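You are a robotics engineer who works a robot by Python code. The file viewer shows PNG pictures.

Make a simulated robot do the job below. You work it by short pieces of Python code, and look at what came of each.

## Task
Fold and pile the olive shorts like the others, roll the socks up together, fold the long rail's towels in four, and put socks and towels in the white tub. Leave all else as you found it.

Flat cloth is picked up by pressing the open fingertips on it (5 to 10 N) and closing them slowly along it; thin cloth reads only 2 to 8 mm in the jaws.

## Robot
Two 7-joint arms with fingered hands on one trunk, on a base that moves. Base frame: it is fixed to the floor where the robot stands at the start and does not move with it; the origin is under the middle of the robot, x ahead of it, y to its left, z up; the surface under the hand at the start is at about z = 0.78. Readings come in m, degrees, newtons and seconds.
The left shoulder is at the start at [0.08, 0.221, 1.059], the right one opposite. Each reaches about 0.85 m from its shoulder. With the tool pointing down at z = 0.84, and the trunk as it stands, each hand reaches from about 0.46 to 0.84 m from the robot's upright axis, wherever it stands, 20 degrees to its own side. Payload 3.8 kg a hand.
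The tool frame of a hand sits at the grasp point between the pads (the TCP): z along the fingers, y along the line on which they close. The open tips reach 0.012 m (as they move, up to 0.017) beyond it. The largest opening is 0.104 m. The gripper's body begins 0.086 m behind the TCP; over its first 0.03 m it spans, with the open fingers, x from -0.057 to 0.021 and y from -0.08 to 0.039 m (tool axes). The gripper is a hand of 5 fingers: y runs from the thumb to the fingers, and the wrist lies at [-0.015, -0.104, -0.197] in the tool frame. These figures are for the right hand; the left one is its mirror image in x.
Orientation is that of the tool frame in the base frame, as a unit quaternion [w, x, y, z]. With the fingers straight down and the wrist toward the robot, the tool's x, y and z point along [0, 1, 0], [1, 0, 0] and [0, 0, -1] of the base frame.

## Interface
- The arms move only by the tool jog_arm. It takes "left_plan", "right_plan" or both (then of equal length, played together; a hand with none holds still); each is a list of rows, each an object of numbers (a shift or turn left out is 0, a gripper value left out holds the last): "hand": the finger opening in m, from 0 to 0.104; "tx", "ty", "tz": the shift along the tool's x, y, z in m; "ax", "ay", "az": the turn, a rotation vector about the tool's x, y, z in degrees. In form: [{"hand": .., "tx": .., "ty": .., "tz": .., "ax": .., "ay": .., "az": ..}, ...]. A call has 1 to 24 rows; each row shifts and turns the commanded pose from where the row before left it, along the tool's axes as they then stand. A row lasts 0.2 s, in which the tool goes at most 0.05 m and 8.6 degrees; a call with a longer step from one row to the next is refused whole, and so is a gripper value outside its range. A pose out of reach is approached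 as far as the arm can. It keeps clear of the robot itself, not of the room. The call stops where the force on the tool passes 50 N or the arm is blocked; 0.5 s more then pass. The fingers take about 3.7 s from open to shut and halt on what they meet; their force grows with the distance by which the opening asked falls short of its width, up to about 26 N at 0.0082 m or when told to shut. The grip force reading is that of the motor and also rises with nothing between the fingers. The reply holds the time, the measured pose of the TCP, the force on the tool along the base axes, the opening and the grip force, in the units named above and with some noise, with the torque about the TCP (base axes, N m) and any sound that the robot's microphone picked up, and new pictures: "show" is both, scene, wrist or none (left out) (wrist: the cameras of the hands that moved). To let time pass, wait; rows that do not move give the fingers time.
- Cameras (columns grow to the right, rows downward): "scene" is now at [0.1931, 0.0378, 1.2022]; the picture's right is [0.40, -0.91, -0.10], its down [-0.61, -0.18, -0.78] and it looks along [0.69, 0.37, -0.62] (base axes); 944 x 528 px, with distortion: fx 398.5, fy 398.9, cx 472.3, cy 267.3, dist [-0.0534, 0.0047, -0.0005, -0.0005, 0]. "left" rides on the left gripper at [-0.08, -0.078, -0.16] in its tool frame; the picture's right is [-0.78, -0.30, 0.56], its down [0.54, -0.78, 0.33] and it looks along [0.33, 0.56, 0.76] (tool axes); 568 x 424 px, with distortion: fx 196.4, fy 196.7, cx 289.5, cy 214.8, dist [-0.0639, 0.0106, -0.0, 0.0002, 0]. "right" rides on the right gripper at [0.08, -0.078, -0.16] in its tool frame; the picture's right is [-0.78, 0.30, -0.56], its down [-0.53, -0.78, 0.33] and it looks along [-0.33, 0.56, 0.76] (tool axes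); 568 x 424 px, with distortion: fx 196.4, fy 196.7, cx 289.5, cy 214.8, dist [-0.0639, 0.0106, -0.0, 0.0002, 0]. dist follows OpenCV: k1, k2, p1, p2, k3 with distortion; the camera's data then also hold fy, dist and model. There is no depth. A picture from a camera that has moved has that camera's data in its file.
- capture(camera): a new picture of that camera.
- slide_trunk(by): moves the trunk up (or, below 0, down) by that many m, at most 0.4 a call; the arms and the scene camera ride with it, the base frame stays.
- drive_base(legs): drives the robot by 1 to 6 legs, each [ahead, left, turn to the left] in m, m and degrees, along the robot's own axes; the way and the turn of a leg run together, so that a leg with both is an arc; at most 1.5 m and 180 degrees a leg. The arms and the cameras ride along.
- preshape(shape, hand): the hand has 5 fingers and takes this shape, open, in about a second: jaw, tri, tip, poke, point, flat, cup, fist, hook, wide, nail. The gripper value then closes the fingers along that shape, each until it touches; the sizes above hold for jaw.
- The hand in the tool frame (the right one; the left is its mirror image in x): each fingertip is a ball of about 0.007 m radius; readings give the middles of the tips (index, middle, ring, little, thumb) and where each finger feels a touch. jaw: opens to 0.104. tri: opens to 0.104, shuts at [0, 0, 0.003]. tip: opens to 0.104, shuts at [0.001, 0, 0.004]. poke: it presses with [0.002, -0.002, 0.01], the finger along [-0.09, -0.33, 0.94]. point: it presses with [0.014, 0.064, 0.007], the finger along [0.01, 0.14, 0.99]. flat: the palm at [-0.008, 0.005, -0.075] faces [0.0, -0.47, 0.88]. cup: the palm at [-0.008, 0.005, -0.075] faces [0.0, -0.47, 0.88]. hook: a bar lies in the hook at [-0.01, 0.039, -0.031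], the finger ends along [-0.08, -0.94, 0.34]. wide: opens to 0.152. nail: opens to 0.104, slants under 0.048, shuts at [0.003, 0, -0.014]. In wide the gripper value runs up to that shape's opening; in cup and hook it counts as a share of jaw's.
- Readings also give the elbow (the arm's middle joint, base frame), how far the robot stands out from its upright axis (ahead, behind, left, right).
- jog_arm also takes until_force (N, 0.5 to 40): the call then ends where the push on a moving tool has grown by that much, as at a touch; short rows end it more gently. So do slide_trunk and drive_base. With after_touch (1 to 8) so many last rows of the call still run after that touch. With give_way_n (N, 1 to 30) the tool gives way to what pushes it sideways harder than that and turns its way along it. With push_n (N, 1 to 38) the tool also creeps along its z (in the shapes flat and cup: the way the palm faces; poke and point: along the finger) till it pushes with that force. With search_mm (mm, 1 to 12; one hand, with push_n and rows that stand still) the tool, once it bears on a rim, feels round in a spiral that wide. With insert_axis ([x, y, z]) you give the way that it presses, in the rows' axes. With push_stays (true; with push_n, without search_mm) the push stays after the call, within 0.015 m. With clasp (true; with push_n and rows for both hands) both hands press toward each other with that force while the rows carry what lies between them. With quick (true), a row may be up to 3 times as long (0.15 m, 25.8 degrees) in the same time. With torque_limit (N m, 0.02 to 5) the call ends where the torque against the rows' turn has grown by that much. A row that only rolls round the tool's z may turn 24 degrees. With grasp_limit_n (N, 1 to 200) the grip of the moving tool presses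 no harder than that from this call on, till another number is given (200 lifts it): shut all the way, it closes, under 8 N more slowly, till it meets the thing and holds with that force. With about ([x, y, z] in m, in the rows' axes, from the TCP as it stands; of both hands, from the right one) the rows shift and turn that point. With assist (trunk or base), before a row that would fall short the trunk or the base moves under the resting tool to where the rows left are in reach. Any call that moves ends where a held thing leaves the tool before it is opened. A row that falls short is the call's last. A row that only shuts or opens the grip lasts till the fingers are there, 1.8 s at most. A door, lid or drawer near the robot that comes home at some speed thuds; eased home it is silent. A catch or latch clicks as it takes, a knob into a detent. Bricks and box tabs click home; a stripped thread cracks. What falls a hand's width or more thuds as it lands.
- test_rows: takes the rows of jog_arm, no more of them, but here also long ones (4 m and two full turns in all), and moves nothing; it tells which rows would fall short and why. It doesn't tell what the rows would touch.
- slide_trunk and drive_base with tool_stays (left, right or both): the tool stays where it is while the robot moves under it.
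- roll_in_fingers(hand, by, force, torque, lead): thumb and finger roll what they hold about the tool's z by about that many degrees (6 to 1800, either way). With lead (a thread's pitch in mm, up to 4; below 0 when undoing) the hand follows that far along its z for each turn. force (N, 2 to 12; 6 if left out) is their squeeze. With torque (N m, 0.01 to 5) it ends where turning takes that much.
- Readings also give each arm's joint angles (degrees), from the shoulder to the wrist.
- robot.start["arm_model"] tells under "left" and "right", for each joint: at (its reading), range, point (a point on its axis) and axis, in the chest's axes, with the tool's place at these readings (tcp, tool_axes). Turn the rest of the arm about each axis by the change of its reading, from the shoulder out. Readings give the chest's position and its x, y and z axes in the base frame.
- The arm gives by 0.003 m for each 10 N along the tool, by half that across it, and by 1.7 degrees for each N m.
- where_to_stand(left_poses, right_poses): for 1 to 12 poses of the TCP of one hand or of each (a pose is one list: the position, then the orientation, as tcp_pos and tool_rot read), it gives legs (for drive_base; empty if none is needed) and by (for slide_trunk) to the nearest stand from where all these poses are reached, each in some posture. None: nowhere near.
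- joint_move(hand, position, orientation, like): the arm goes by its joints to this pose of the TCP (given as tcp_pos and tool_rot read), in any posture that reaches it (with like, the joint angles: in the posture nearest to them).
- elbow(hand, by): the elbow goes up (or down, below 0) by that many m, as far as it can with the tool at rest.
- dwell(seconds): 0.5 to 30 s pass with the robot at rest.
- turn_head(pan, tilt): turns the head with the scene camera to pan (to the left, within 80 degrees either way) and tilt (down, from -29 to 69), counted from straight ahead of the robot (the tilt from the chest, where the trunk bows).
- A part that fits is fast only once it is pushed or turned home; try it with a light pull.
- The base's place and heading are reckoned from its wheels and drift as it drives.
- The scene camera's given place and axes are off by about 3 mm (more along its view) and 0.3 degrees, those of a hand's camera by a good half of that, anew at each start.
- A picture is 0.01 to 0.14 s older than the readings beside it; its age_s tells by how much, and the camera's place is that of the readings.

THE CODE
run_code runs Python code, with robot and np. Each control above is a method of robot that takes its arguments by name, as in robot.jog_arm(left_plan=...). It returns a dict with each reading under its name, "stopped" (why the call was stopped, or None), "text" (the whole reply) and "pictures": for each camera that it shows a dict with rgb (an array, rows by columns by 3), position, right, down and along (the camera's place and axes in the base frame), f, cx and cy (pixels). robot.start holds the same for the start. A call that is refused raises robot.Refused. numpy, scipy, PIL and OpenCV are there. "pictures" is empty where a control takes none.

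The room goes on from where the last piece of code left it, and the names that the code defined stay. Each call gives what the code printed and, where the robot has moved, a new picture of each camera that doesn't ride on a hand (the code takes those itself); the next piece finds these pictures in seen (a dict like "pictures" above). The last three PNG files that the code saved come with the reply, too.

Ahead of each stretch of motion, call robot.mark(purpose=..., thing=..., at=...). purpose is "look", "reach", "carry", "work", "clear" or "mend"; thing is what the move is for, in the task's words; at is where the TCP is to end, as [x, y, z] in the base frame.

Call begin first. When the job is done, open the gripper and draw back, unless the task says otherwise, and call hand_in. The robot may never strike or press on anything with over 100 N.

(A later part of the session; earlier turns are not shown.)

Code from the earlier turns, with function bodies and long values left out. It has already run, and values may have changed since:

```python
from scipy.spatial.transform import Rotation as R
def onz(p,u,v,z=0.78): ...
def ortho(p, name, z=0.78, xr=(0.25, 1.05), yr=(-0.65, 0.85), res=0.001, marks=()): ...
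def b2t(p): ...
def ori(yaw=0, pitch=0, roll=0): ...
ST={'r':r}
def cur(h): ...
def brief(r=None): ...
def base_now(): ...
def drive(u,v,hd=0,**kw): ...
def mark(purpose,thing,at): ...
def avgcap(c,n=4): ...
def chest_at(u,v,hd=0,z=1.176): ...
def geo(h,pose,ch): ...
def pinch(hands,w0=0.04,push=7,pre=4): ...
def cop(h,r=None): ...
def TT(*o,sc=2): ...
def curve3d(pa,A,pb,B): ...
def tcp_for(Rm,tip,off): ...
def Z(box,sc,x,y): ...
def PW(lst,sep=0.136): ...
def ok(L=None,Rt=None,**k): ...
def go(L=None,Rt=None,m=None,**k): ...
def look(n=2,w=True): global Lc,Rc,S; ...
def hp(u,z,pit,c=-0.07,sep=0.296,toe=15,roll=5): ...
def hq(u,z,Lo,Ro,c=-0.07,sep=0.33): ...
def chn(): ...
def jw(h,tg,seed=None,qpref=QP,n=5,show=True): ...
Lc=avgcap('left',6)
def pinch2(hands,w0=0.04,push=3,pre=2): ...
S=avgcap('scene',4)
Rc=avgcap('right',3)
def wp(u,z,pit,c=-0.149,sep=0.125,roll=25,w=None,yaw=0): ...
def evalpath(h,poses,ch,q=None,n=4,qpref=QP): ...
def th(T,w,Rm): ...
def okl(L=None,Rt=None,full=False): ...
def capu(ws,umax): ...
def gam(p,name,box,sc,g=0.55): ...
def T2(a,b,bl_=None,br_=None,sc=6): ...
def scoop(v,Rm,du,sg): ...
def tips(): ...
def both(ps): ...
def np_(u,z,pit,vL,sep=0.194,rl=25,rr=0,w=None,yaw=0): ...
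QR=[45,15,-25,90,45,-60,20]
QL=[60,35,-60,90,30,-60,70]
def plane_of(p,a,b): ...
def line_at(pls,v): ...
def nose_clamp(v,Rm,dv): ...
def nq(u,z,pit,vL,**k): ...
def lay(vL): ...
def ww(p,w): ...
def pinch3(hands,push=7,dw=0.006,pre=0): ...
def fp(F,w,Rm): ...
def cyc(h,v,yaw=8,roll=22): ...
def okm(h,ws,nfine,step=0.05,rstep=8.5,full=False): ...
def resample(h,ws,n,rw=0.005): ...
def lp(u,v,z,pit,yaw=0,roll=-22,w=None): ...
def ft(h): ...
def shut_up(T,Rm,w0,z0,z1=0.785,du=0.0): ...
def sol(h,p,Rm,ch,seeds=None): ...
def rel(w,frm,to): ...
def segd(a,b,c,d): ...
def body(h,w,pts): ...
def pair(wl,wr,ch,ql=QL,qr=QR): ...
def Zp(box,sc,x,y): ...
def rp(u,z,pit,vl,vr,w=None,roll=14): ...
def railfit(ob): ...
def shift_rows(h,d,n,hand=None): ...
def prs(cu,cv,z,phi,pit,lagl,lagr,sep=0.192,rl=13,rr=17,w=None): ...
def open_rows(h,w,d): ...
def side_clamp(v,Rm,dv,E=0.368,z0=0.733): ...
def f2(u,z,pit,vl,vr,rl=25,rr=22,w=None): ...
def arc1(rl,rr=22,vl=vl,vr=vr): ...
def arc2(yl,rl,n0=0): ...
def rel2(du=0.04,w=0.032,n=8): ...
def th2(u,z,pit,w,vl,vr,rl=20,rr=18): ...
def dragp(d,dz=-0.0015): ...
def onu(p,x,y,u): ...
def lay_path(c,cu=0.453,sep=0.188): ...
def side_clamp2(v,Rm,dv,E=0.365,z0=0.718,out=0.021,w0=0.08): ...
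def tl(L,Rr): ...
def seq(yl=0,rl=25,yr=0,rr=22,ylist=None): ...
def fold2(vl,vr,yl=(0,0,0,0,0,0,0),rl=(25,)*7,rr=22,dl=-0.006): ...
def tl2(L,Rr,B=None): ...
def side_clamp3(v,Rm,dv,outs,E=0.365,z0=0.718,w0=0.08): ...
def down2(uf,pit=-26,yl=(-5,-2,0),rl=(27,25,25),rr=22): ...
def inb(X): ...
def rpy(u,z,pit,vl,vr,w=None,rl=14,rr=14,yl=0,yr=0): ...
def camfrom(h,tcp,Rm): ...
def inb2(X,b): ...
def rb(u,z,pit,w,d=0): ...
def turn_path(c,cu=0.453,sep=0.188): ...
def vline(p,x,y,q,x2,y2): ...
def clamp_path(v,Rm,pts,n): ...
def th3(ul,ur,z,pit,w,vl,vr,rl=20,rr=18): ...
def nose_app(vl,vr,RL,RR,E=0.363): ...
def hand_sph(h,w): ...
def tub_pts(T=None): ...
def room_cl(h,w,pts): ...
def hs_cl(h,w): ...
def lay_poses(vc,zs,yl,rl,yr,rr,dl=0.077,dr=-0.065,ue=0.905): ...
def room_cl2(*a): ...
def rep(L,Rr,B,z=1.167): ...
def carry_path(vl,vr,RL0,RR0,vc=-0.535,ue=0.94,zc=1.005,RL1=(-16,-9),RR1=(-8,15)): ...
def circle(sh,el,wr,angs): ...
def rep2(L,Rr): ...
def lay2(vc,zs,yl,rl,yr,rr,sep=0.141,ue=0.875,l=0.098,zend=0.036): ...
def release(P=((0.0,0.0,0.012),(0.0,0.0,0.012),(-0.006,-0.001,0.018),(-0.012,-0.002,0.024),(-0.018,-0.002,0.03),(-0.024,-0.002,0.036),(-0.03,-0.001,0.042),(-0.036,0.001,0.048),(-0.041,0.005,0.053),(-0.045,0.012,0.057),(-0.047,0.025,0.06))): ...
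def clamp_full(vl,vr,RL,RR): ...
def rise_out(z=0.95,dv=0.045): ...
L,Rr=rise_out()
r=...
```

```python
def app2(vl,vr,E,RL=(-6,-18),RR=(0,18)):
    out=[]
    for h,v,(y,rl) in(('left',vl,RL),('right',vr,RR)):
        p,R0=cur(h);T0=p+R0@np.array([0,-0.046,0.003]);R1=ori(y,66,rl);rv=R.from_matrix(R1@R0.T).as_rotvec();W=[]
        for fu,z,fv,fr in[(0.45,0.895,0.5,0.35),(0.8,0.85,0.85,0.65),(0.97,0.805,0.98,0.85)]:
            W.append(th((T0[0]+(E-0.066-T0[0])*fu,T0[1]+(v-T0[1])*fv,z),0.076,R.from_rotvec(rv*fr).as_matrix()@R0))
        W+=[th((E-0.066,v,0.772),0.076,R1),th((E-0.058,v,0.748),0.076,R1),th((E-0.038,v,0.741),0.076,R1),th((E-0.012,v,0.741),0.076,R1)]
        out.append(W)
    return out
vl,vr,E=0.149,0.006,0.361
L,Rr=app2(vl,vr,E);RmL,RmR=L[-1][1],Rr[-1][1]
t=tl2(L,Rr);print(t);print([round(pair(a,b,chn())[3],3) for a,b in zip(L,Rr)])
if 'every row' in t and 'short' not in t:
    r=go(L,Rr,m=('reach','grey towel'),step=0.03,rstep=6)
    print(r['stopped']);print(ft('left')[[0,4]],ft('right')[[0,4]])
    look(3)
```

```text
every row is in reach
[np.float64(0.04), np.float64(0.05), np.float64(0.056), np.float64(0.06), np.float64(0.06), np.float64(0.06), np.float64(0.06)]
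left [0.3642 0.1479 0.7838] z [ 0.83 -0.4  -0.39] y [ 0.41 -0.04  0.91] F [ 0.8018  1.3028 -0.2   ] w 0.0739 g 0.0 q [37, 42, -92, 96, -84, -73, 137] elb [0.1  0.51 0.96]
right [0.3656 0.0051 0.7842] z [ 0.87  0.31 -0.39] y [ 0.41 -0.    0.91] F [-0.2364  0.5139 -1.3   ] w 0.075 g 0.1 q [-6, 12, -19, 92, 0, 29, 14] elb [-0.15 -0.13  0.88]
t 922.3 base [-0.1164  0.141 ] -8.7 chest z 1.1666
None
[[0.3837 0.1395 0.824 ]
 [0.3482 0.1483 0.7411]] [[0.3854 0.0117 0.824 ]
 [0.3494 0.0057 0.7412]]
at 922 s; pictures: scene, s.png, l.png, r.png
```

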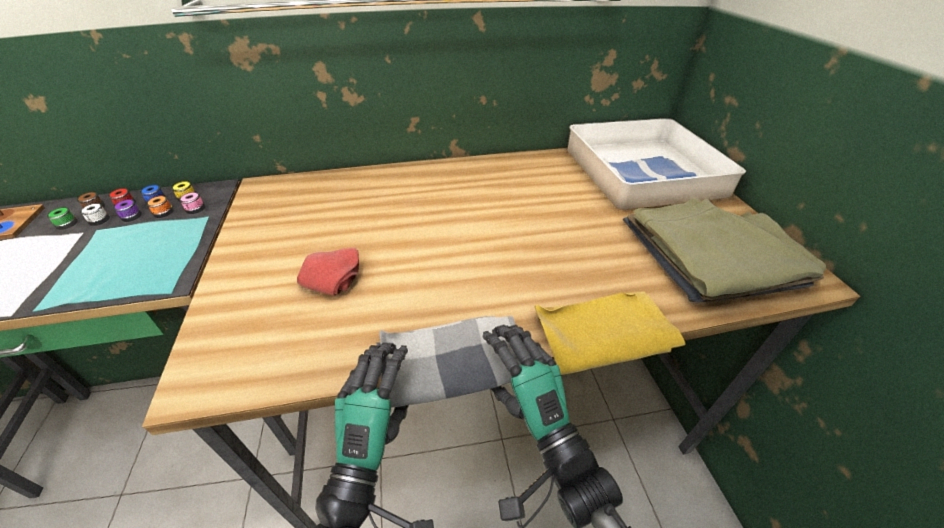

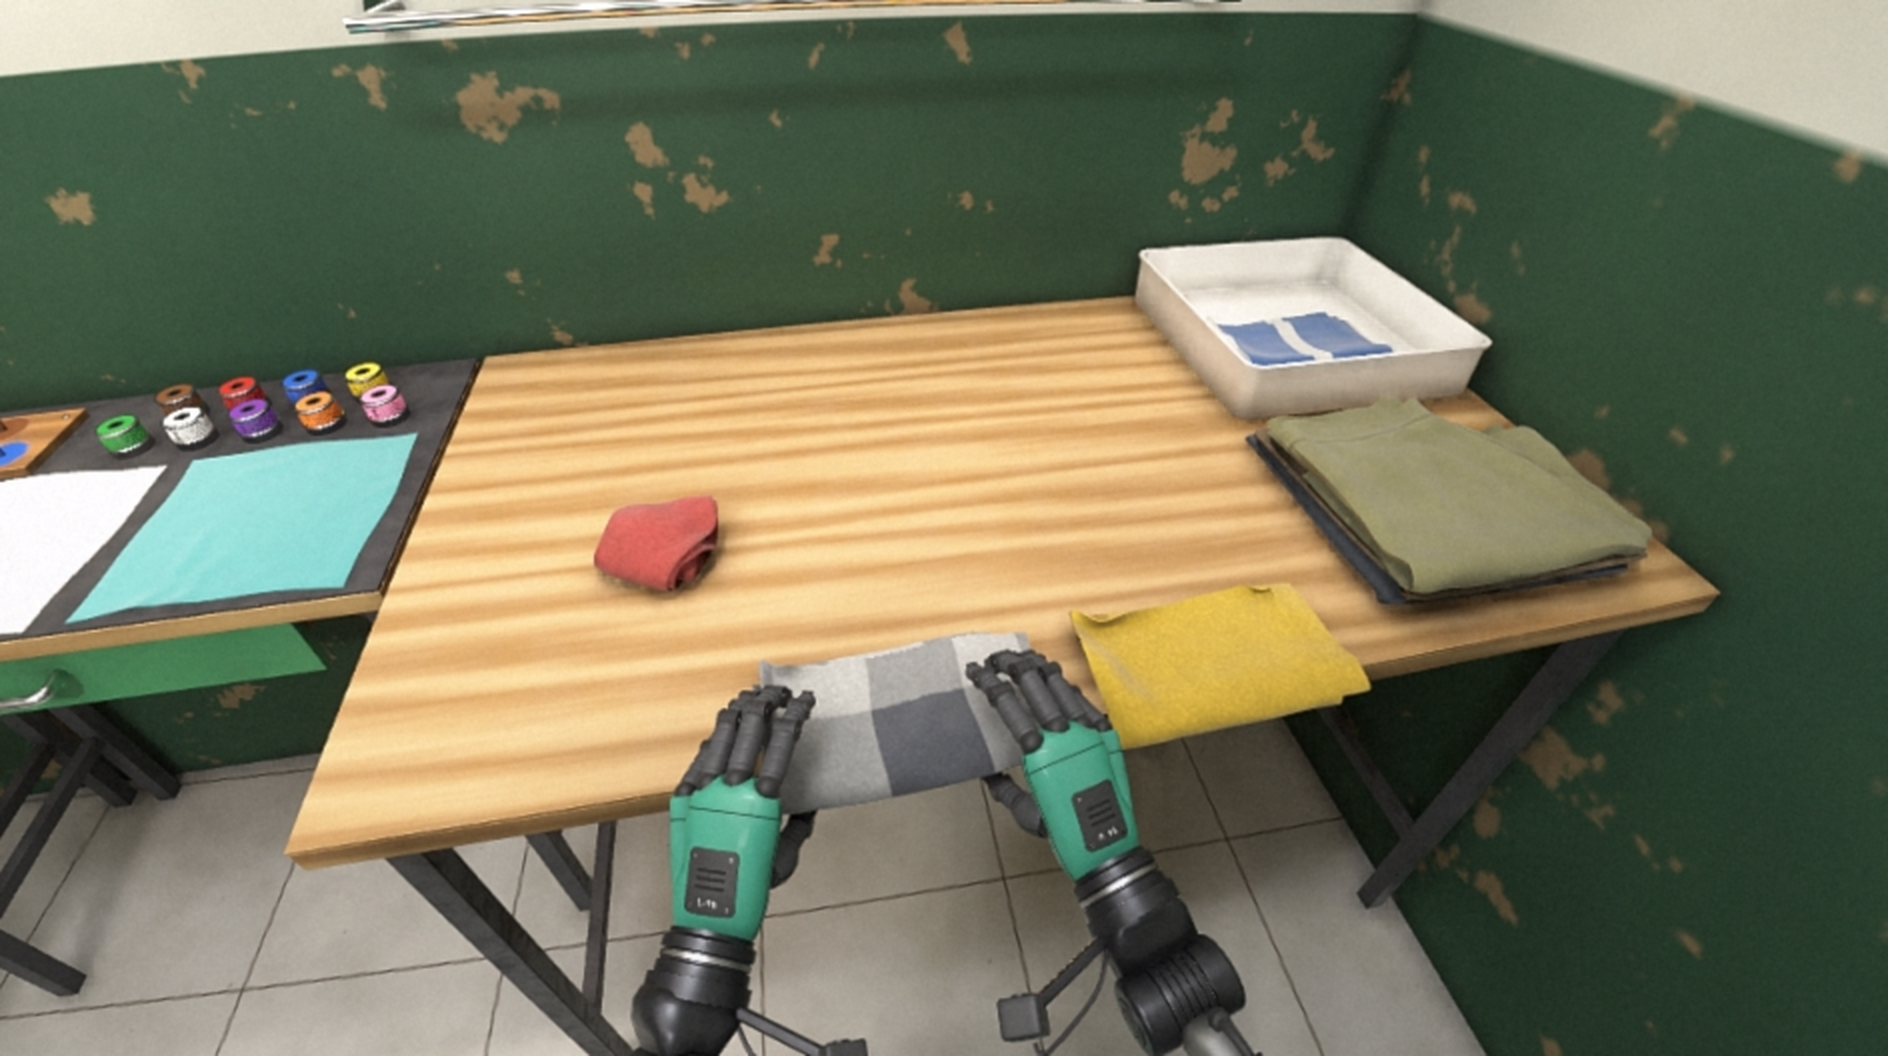

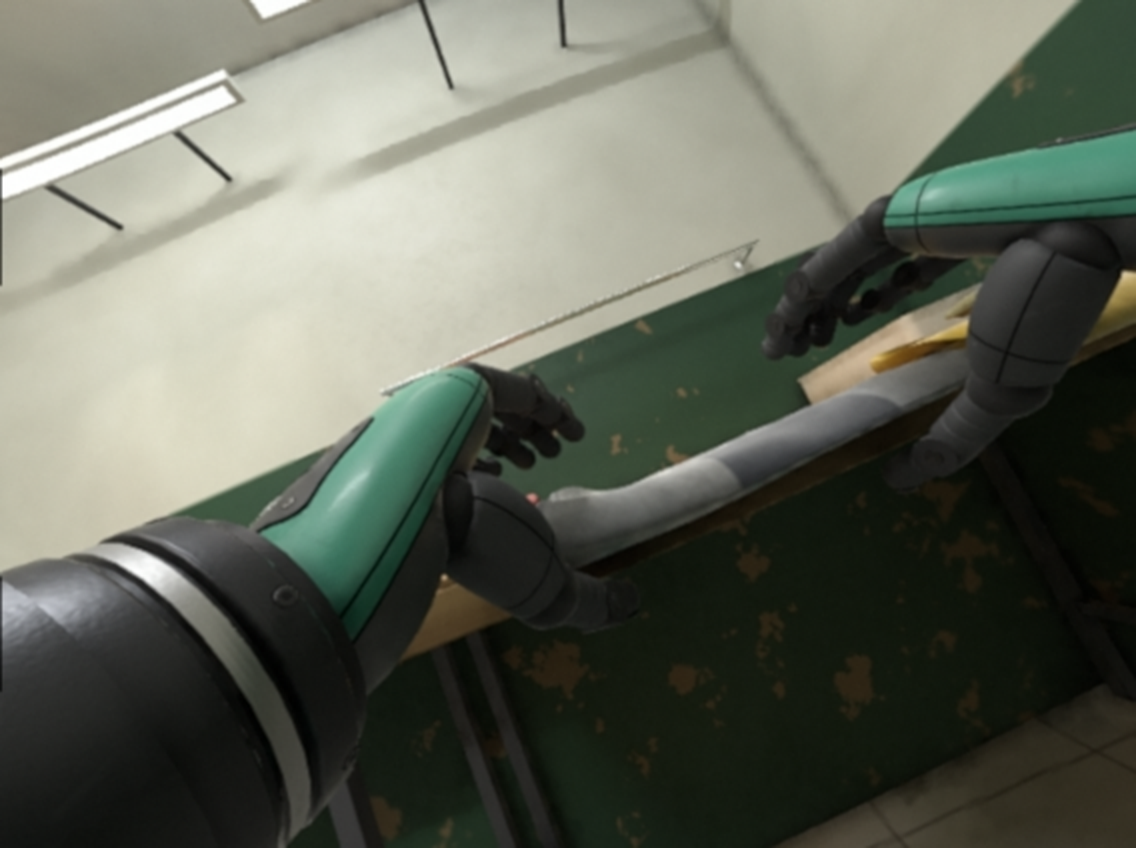

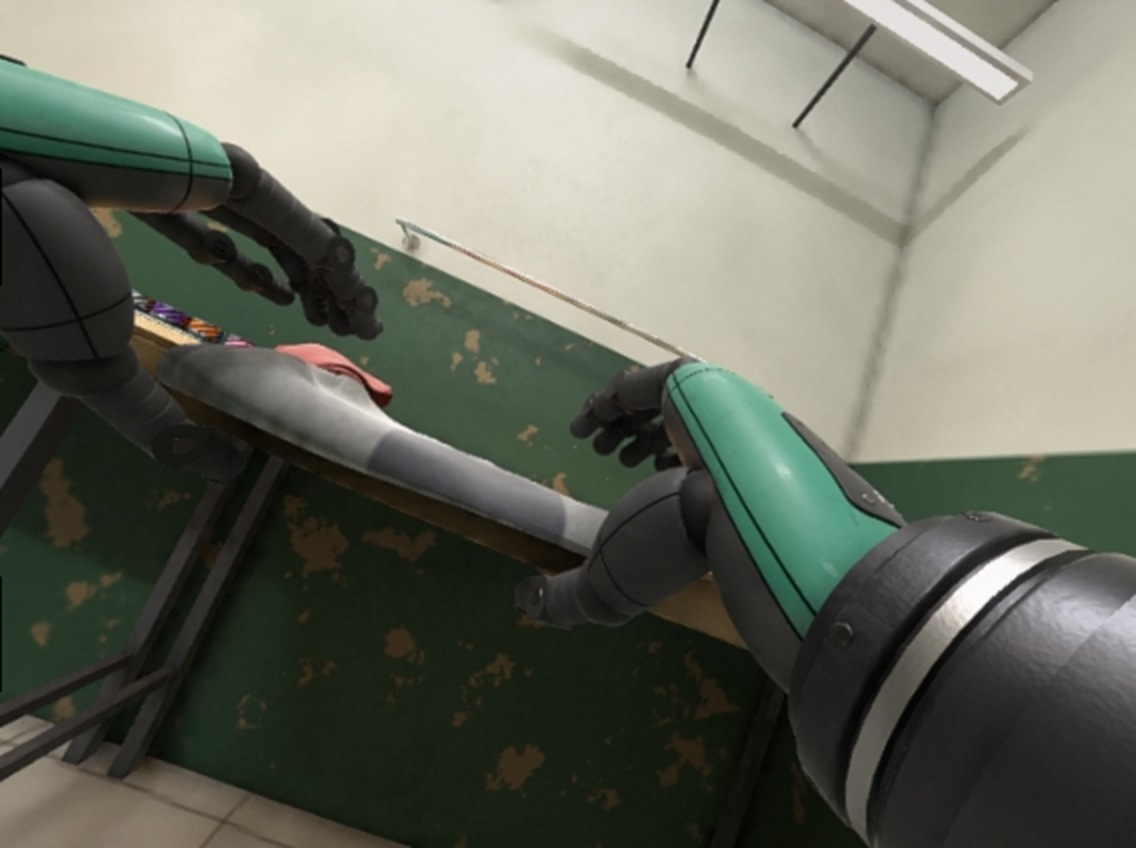

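```python
def do_clamp(vl,vr,E,name):
    CP=[(E-0.012,0.741,0.076),(E-0.0105,0.754,0.057),(E-0.0095,0.766,0.038),(E-0.0085,0.775,0.019),(E-0.008,0.781,0.0)]
    r=go(clamp_path(vl,RmL,CP,16),clamp_path(vr,RmR,CP,16),m=('reach',name),grasp_limit_n=20)
    print(r['stopped']);print(ft('left')[[0,1,4]],ft('right')[[0,1,4]]);return r
r=do_clamp(vl,vr,E,'grey towel');look(3)
```

```text
left [0.3579 0.1478 0.7834] z [ 0.83 -0.4  -0.38] y [ 0.4  -0.04  0.92] F [  2.7546  -0.9123 -15.9   ] w 0.0064 g 21.0 q [36, 42, -92, 97, -86, -74, 136] elb [0.1  0.51 0.95]
right [0.3583 0.0046 0.7852] z [ 0.87  0.31 -0.38] y [ 0.41 -0.    0.91] F [  1.9337   2.0569 -10.7   ] w 0.0045 g 19.4 q [-8, 12, -19, 93, 0, 29, 14] elb [-0.16 -0.13  0.88]
t 927.8 base [-0.1164  0.141 ] -8.7 chest z 1.1666
  | left_touch: [-, -, -, -, [0.0048, -0.0308, 0.0109]]
  | right_touch: [-, -, -, -, [-0.0053, -0.0299, 0.0113]]
None
[[0.3572 0.1429 0.786 ]
 [0.3662 0.1572 0.7869]
 [0.3508 0.1459 0.7567]] [[ 0.3592  0.0106  0.7865]
 [ 0.3646 -0.0043  0.7895]
 [ 0.3516  0.0061  0.7578]]
at 928 s; pictures: scene, s.png, l.png, r.png
```

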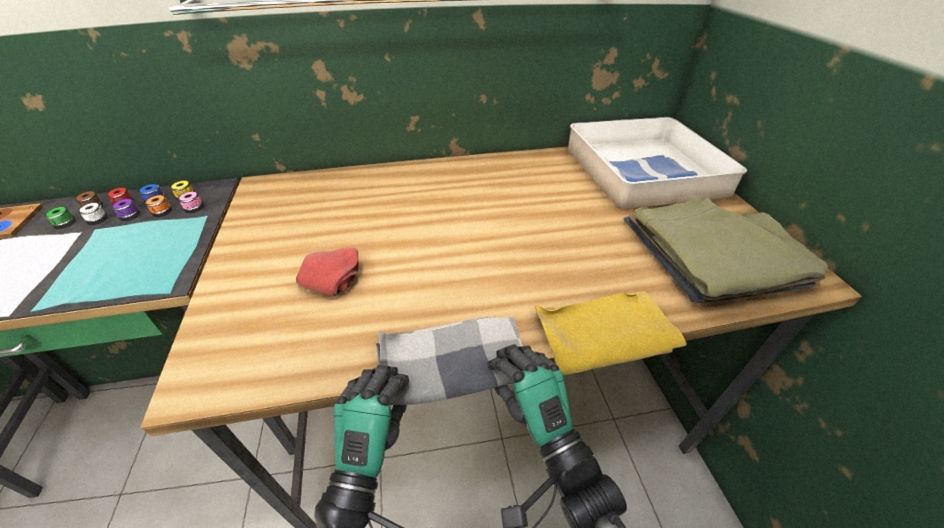

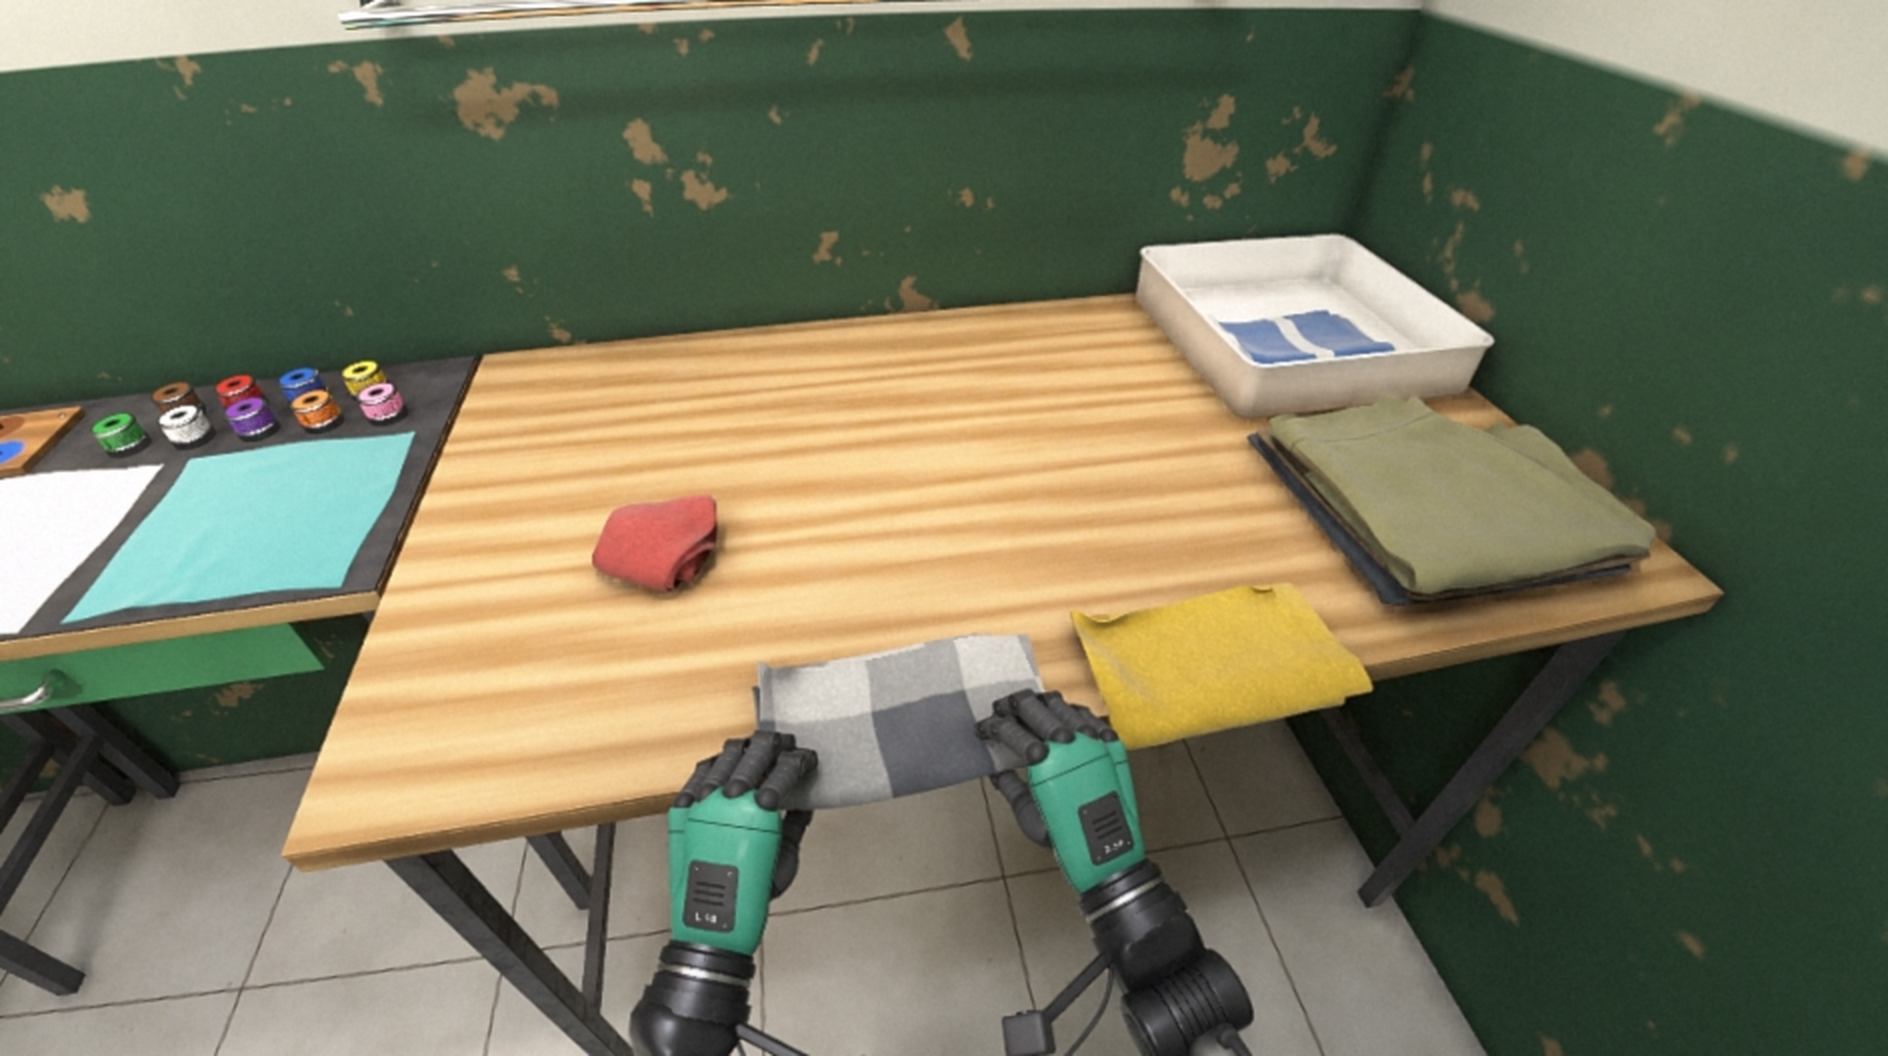

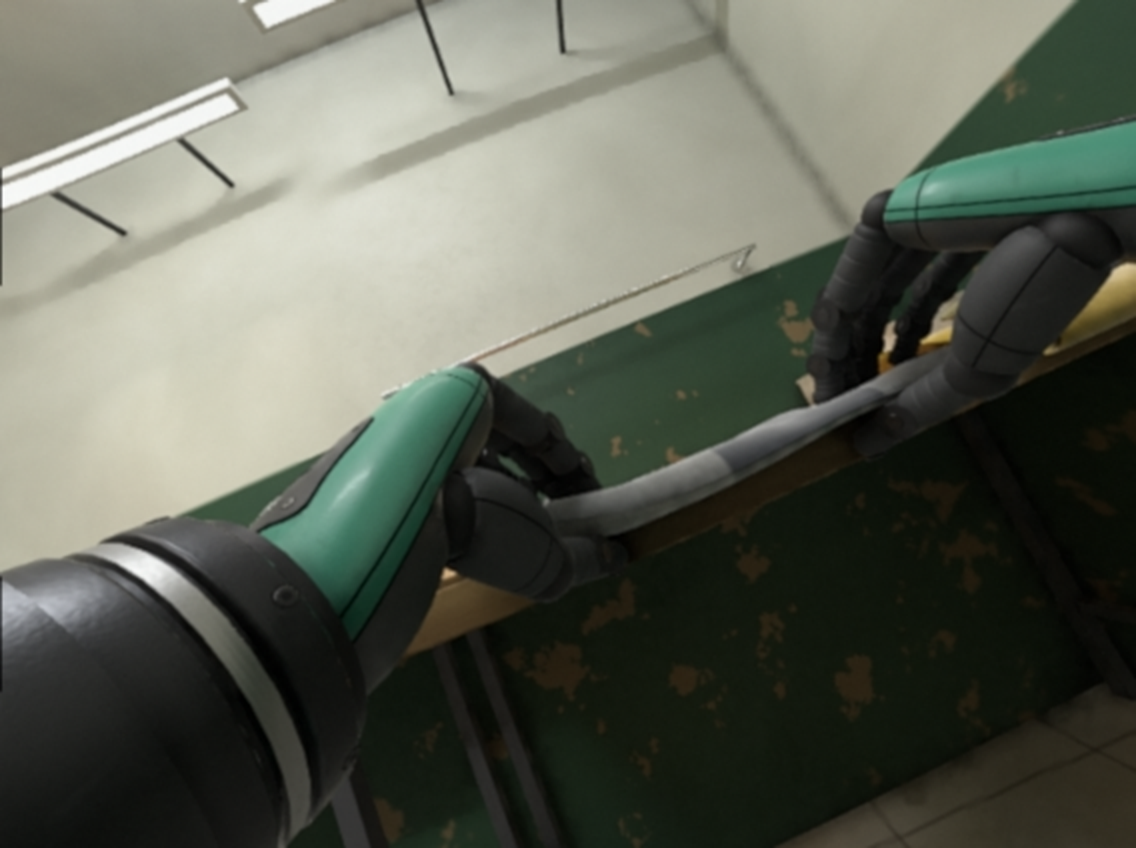

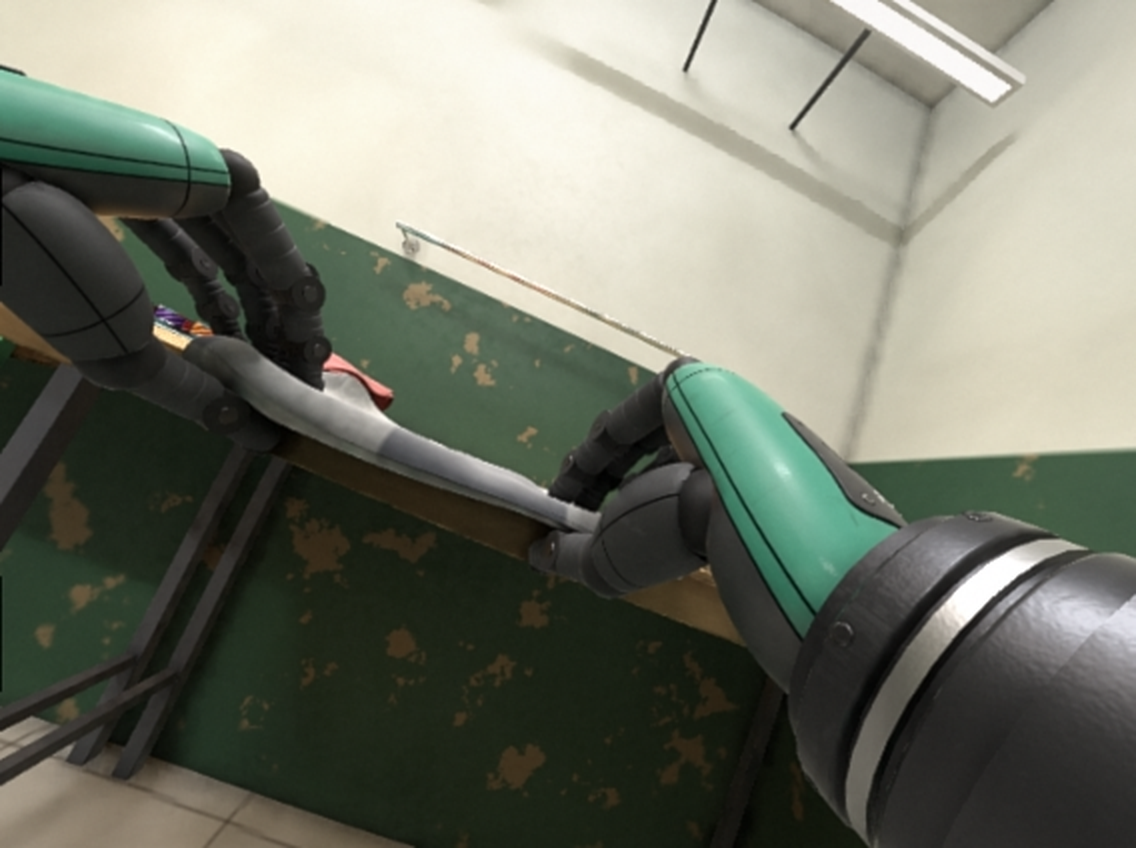

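```python
def reclamp(v,Rm):
    a=[th((0.349,v,0.766),0.016,Rm),th((0.348,v,0.762),0.022,Rm),th((0.346,v,0.758),0.028,Rm),th((0.344,v,0.756),0.034,Rm),th((0.3425,v,0.756),0.038,Rm),th((0.3425,v,0.757),0.038,Rm)]
    return a+clamp_path(v,Rm,[(0.3425,0.757,0.038),(0.3445,0.771,0.02),(0.3485,0.782,0.0)],9)
L,Rr=reclamp(vl,RmL),reclamp(vr,RmR)
print([np.round(w[0],4).tolist() for w in L[:8]])
r=go(L,Rr,m=('mend','grey towel'),grasp_limit_n=20)
print(r['stopped']);print(ft('left')[[0,1,4]],ft('right')[[0,1,4]]);look(3)
```

```text
[[0.353, 0.1495, 0.7818], [0.3532, 0.1494, 0.7805], [0.3524, 0.1493, 0.7793], [0.3516, 0.1491, 0.78], [0.3509, 0.149, 0.7818], [0.3509, 0.149, 0.7828], [0.3506, 0.1491, 0.7841], [0.3502, 0.1492, 0.7854]]
left [0.3456 0.1515 0.7959] z [ 0.83 -0.39 -0.39] y [ 0.41 -0.05  0.91] F [ 0.8018  1.3028 -0.3   ] w 0.005 g 19.5 q [37, 44, -93, 101, -84, -75, 133] elb [0.1  0.52 0.96]
right [0.3443 0.0061 0.7943] z [ 0.87  0.31 -0.39] y [0.41 0.01 0.91] F [-0.424   0.5833 -1.6   ] w 0.0073 g 19.9 q [-10, 13, -19, 97, 0, 28, 14] elb [-0.17 -0.13  0.88]
t 933.2 base [-0.1164  0.141 ] -8.7 chest z 1.1666
None
[[0.3499 0.1438 0.805 ]
 [0.3574 0.1596 0.804 ]
 [0.3435 0.1503 0.7926]] [[ 0.3496  0.0146  0.8029]
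 [ 0.3542 -0.0035  0.8032]
 [ 0.3428  0.0079  0.7903]]
at 935 s; pictures: scene, s.png, l.png, r.png
```

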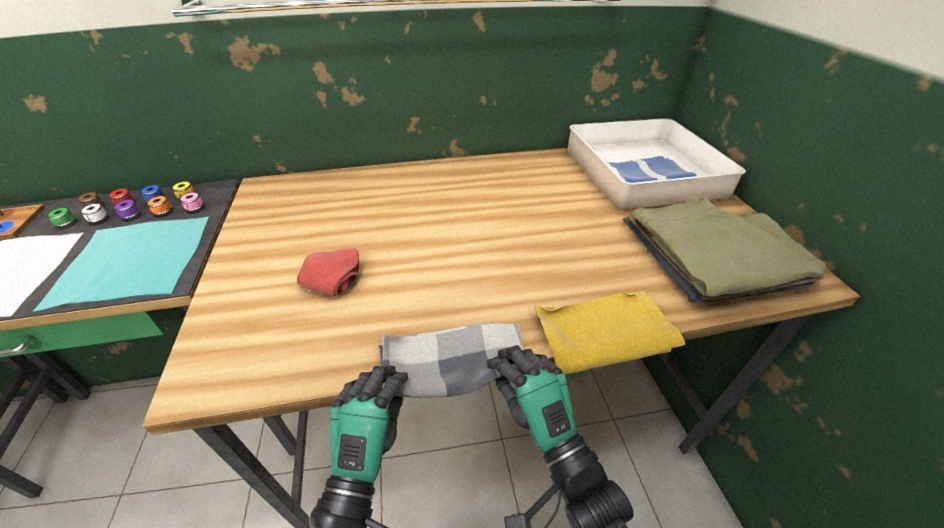

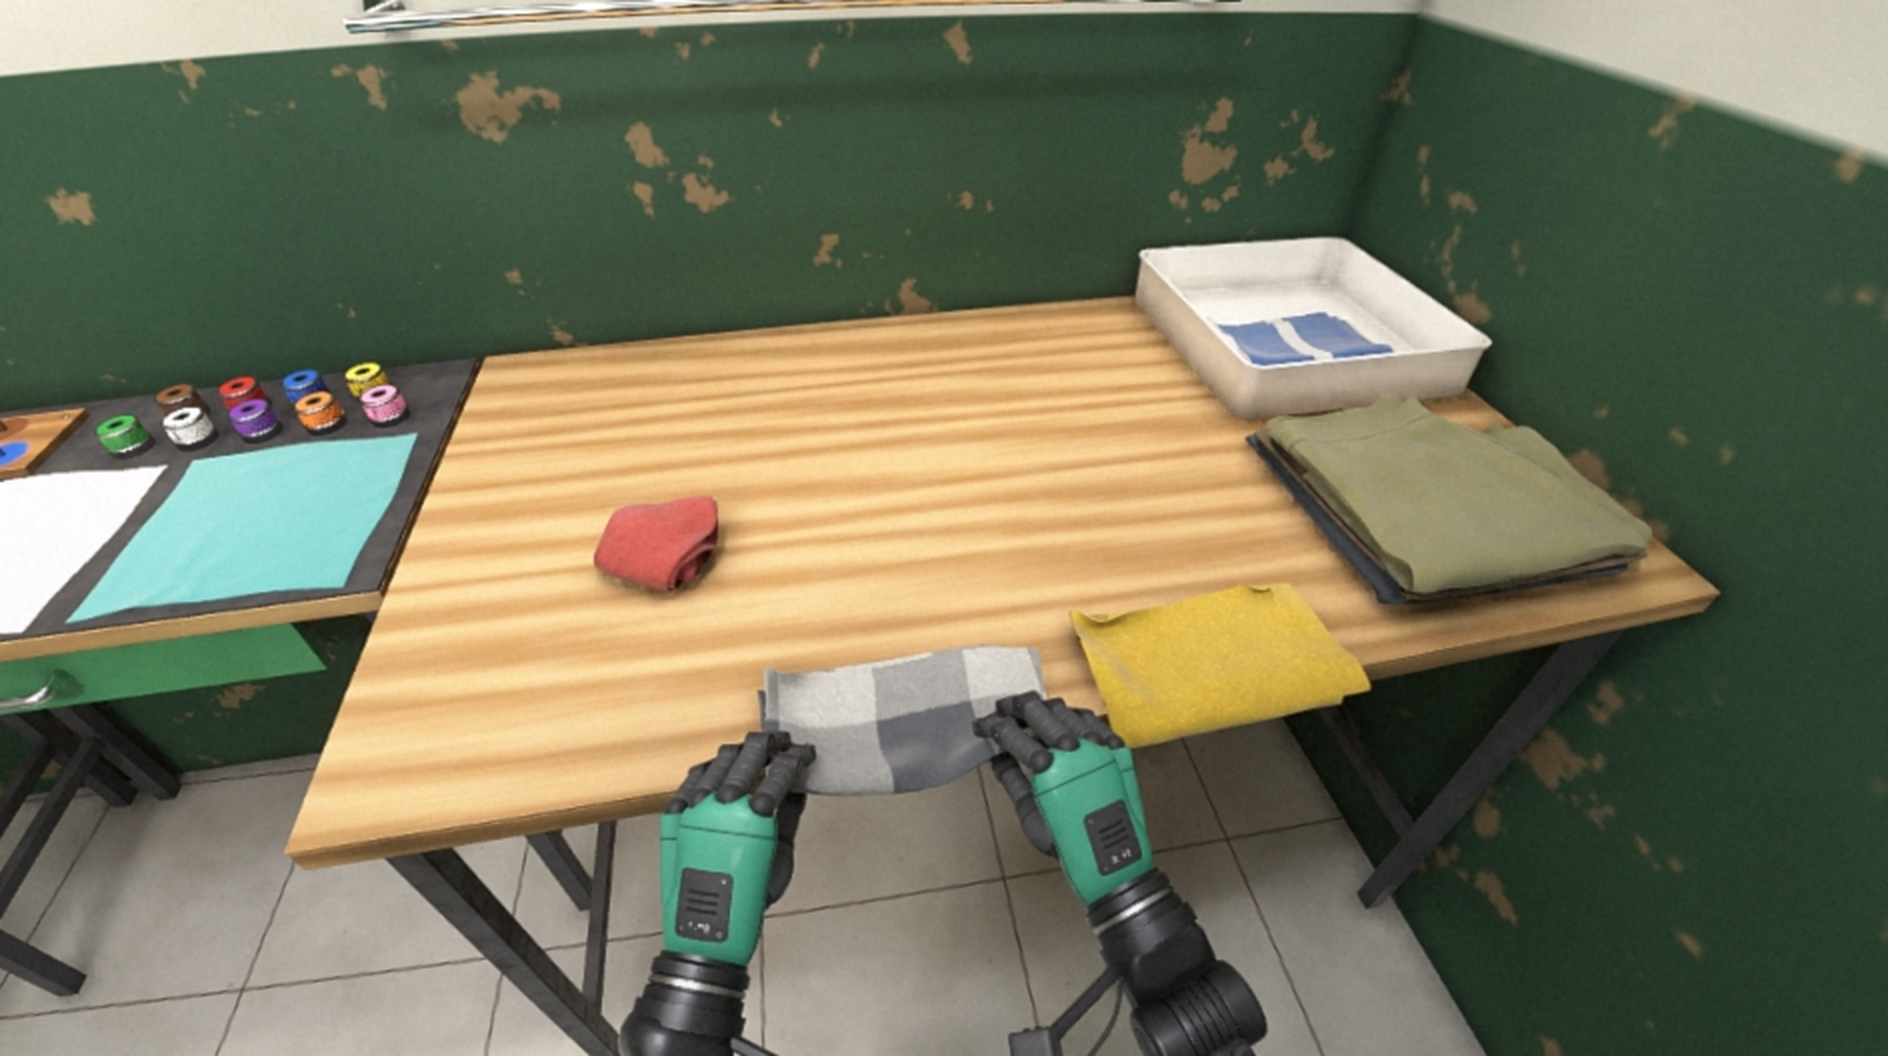

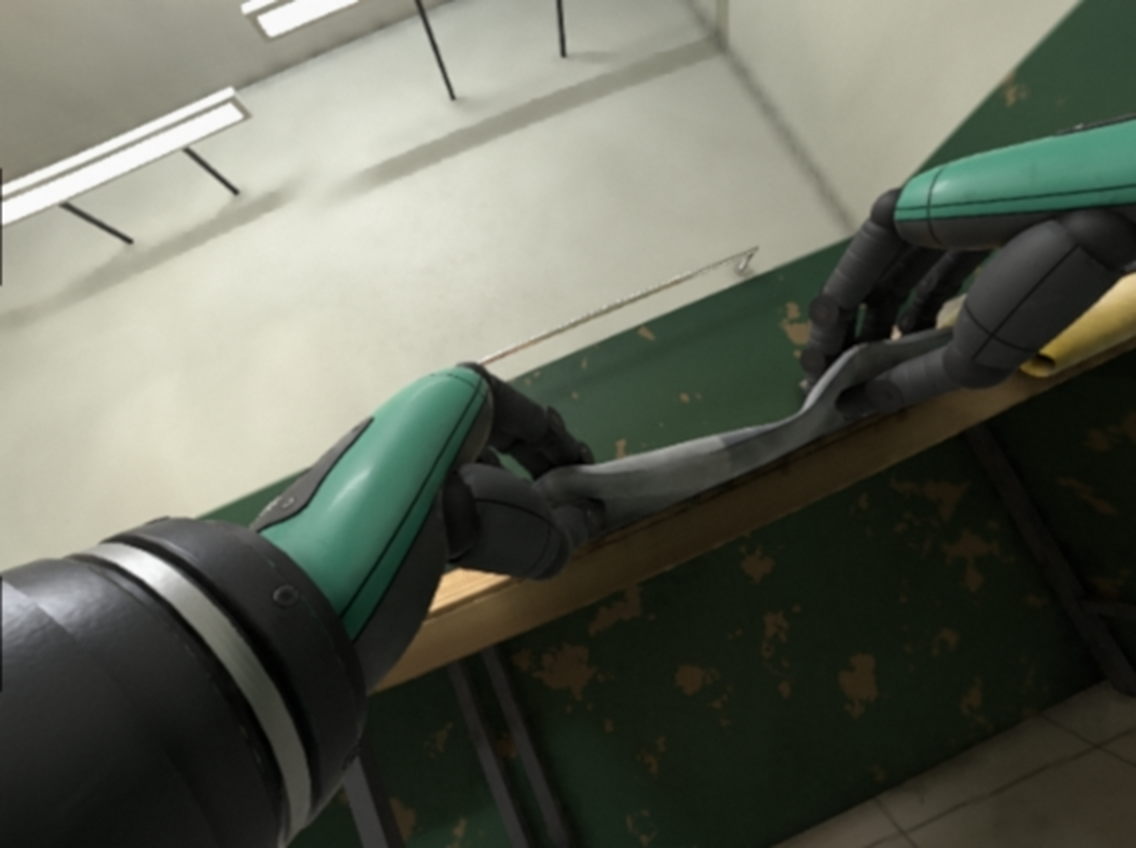

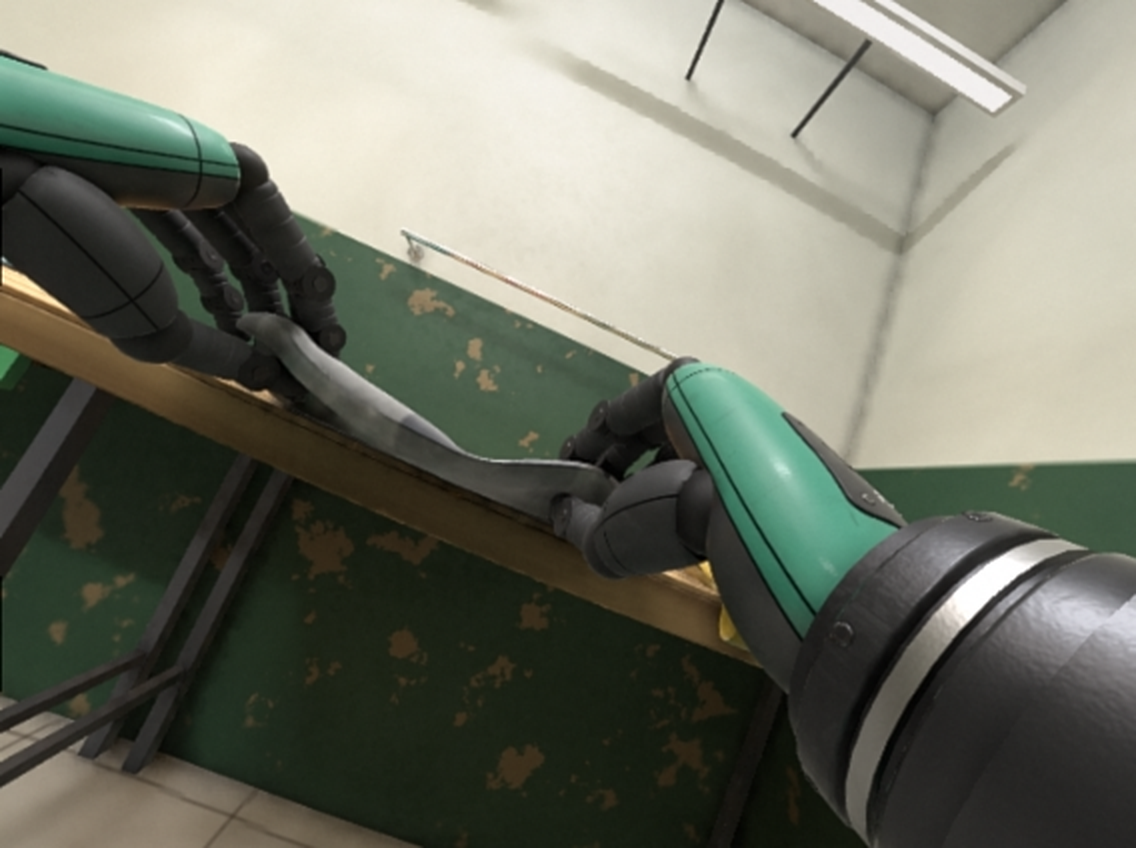

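```python
BT=(0.18,-0.25,-11)
def carry2(vc=-0.535,ue=0.92,zc=1.005,RL1=(-17,-9),RR1=(-10,14),slack=0.003):
    b=base_now();pl,Rl=cur('left');pr,Rq=cur('right');sep=np.linalg.norm(pl-pr)-slack
    eL=rel(((ue,vc+sep/2,zc),ori(RL1[0],43,RL1[1])),BT,b);eR=rel(((ue,vc-sep/2,zc),ori(RR1[0],43,RR1[1])),BT,b)
    out=[]
    for p,R0,e,sg in((pl,Rl,eL,1),(pr,Rq,eR,-1)):
        rv=R.from_matrix(e[1]@R0.T).as_rotvec();W=[];v=p[1]-sg*slack/2
        for u,z,fv,fr in[(p[0]+0.003,0.825,0,0.03),(p[0]+0.014,0.87,0,0.12),(p[0]+0.035,0.915,0.03,0.25),(0,0.962,0.2,0.45),(0,0.995,0.58,0.75)]:
            if fv>0.1: u=p[0]+0.035+(e[0][0]-p[0]-0.035)*(fv-0.03)/0.97
            W.append(((u,v+(e[0][1]-v)*fv,z),R.from_rotvec(rv*fr).as_matrix()@R0))
        out.append(W+[e])
    return out
L,Rr=carry2()
print([np.round(w[0],3).tolist() for w in L]);print([round(float(np.linalg.norm(np.array(a[0])-np.array(b[0]))),3) for a,b in zip(L,Rr)])
t=tl2(L,Rr);print(t)
if 'every row' in t and 'short' not in t:
    r=go(L,Rr,m=('carry','grey towel'),step=0.022,rstep=4);print(r['stopped'])
    for h in('left','right'): print(h,rel((b2t(r[h+'_elbow']),np.eye(3)),base_now(),BT)[0])
    look(3)
```

```text
[[0.349, 0.15, 0.825], [0.36, 0.15, 0.87], [0.381, 0.144, 0.915], [0.425, 0.111, 0.962], [0.523, 0.038, 0.995], [0.632, -0.043, 1.005]]
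[0.142, 0.142, 0.142, 0.142, 0.142, 0.142]
every row is in reach
left [ 0.6307 -0.0429  1.0052] z [ 0.61 -0.33 -0.72] y [ 0.71 -0.18  0.68] F [ 0.6283  0.8338 -0.2   ] w 0.0048 g 20.0 q [81, 7, -77, 58, -4, -37, 84] elb [0.24 0.32 1.08]
right [ 0.6368 -0.1868  1.0048] z [ 0.69  0.15 -0.71] y [ 0.72 -0.11  0.68] F [-0.3058  0.3264 -1.2   ] w 0.0073 g 19.8 q [56, 22, -23, 66, 36, -25, 8] elb [ 0.1  -0.22  1.  ]
t 940.7 base [-0.1164  0.141 ] -8.7 chest z 1.1663
None
left [ 0.5464 -0.0884  1.0838]
right [ 0.3857 -0.6149  1.0001]
at 942 s; pictures: scene, s.png, l.png, r.png
```

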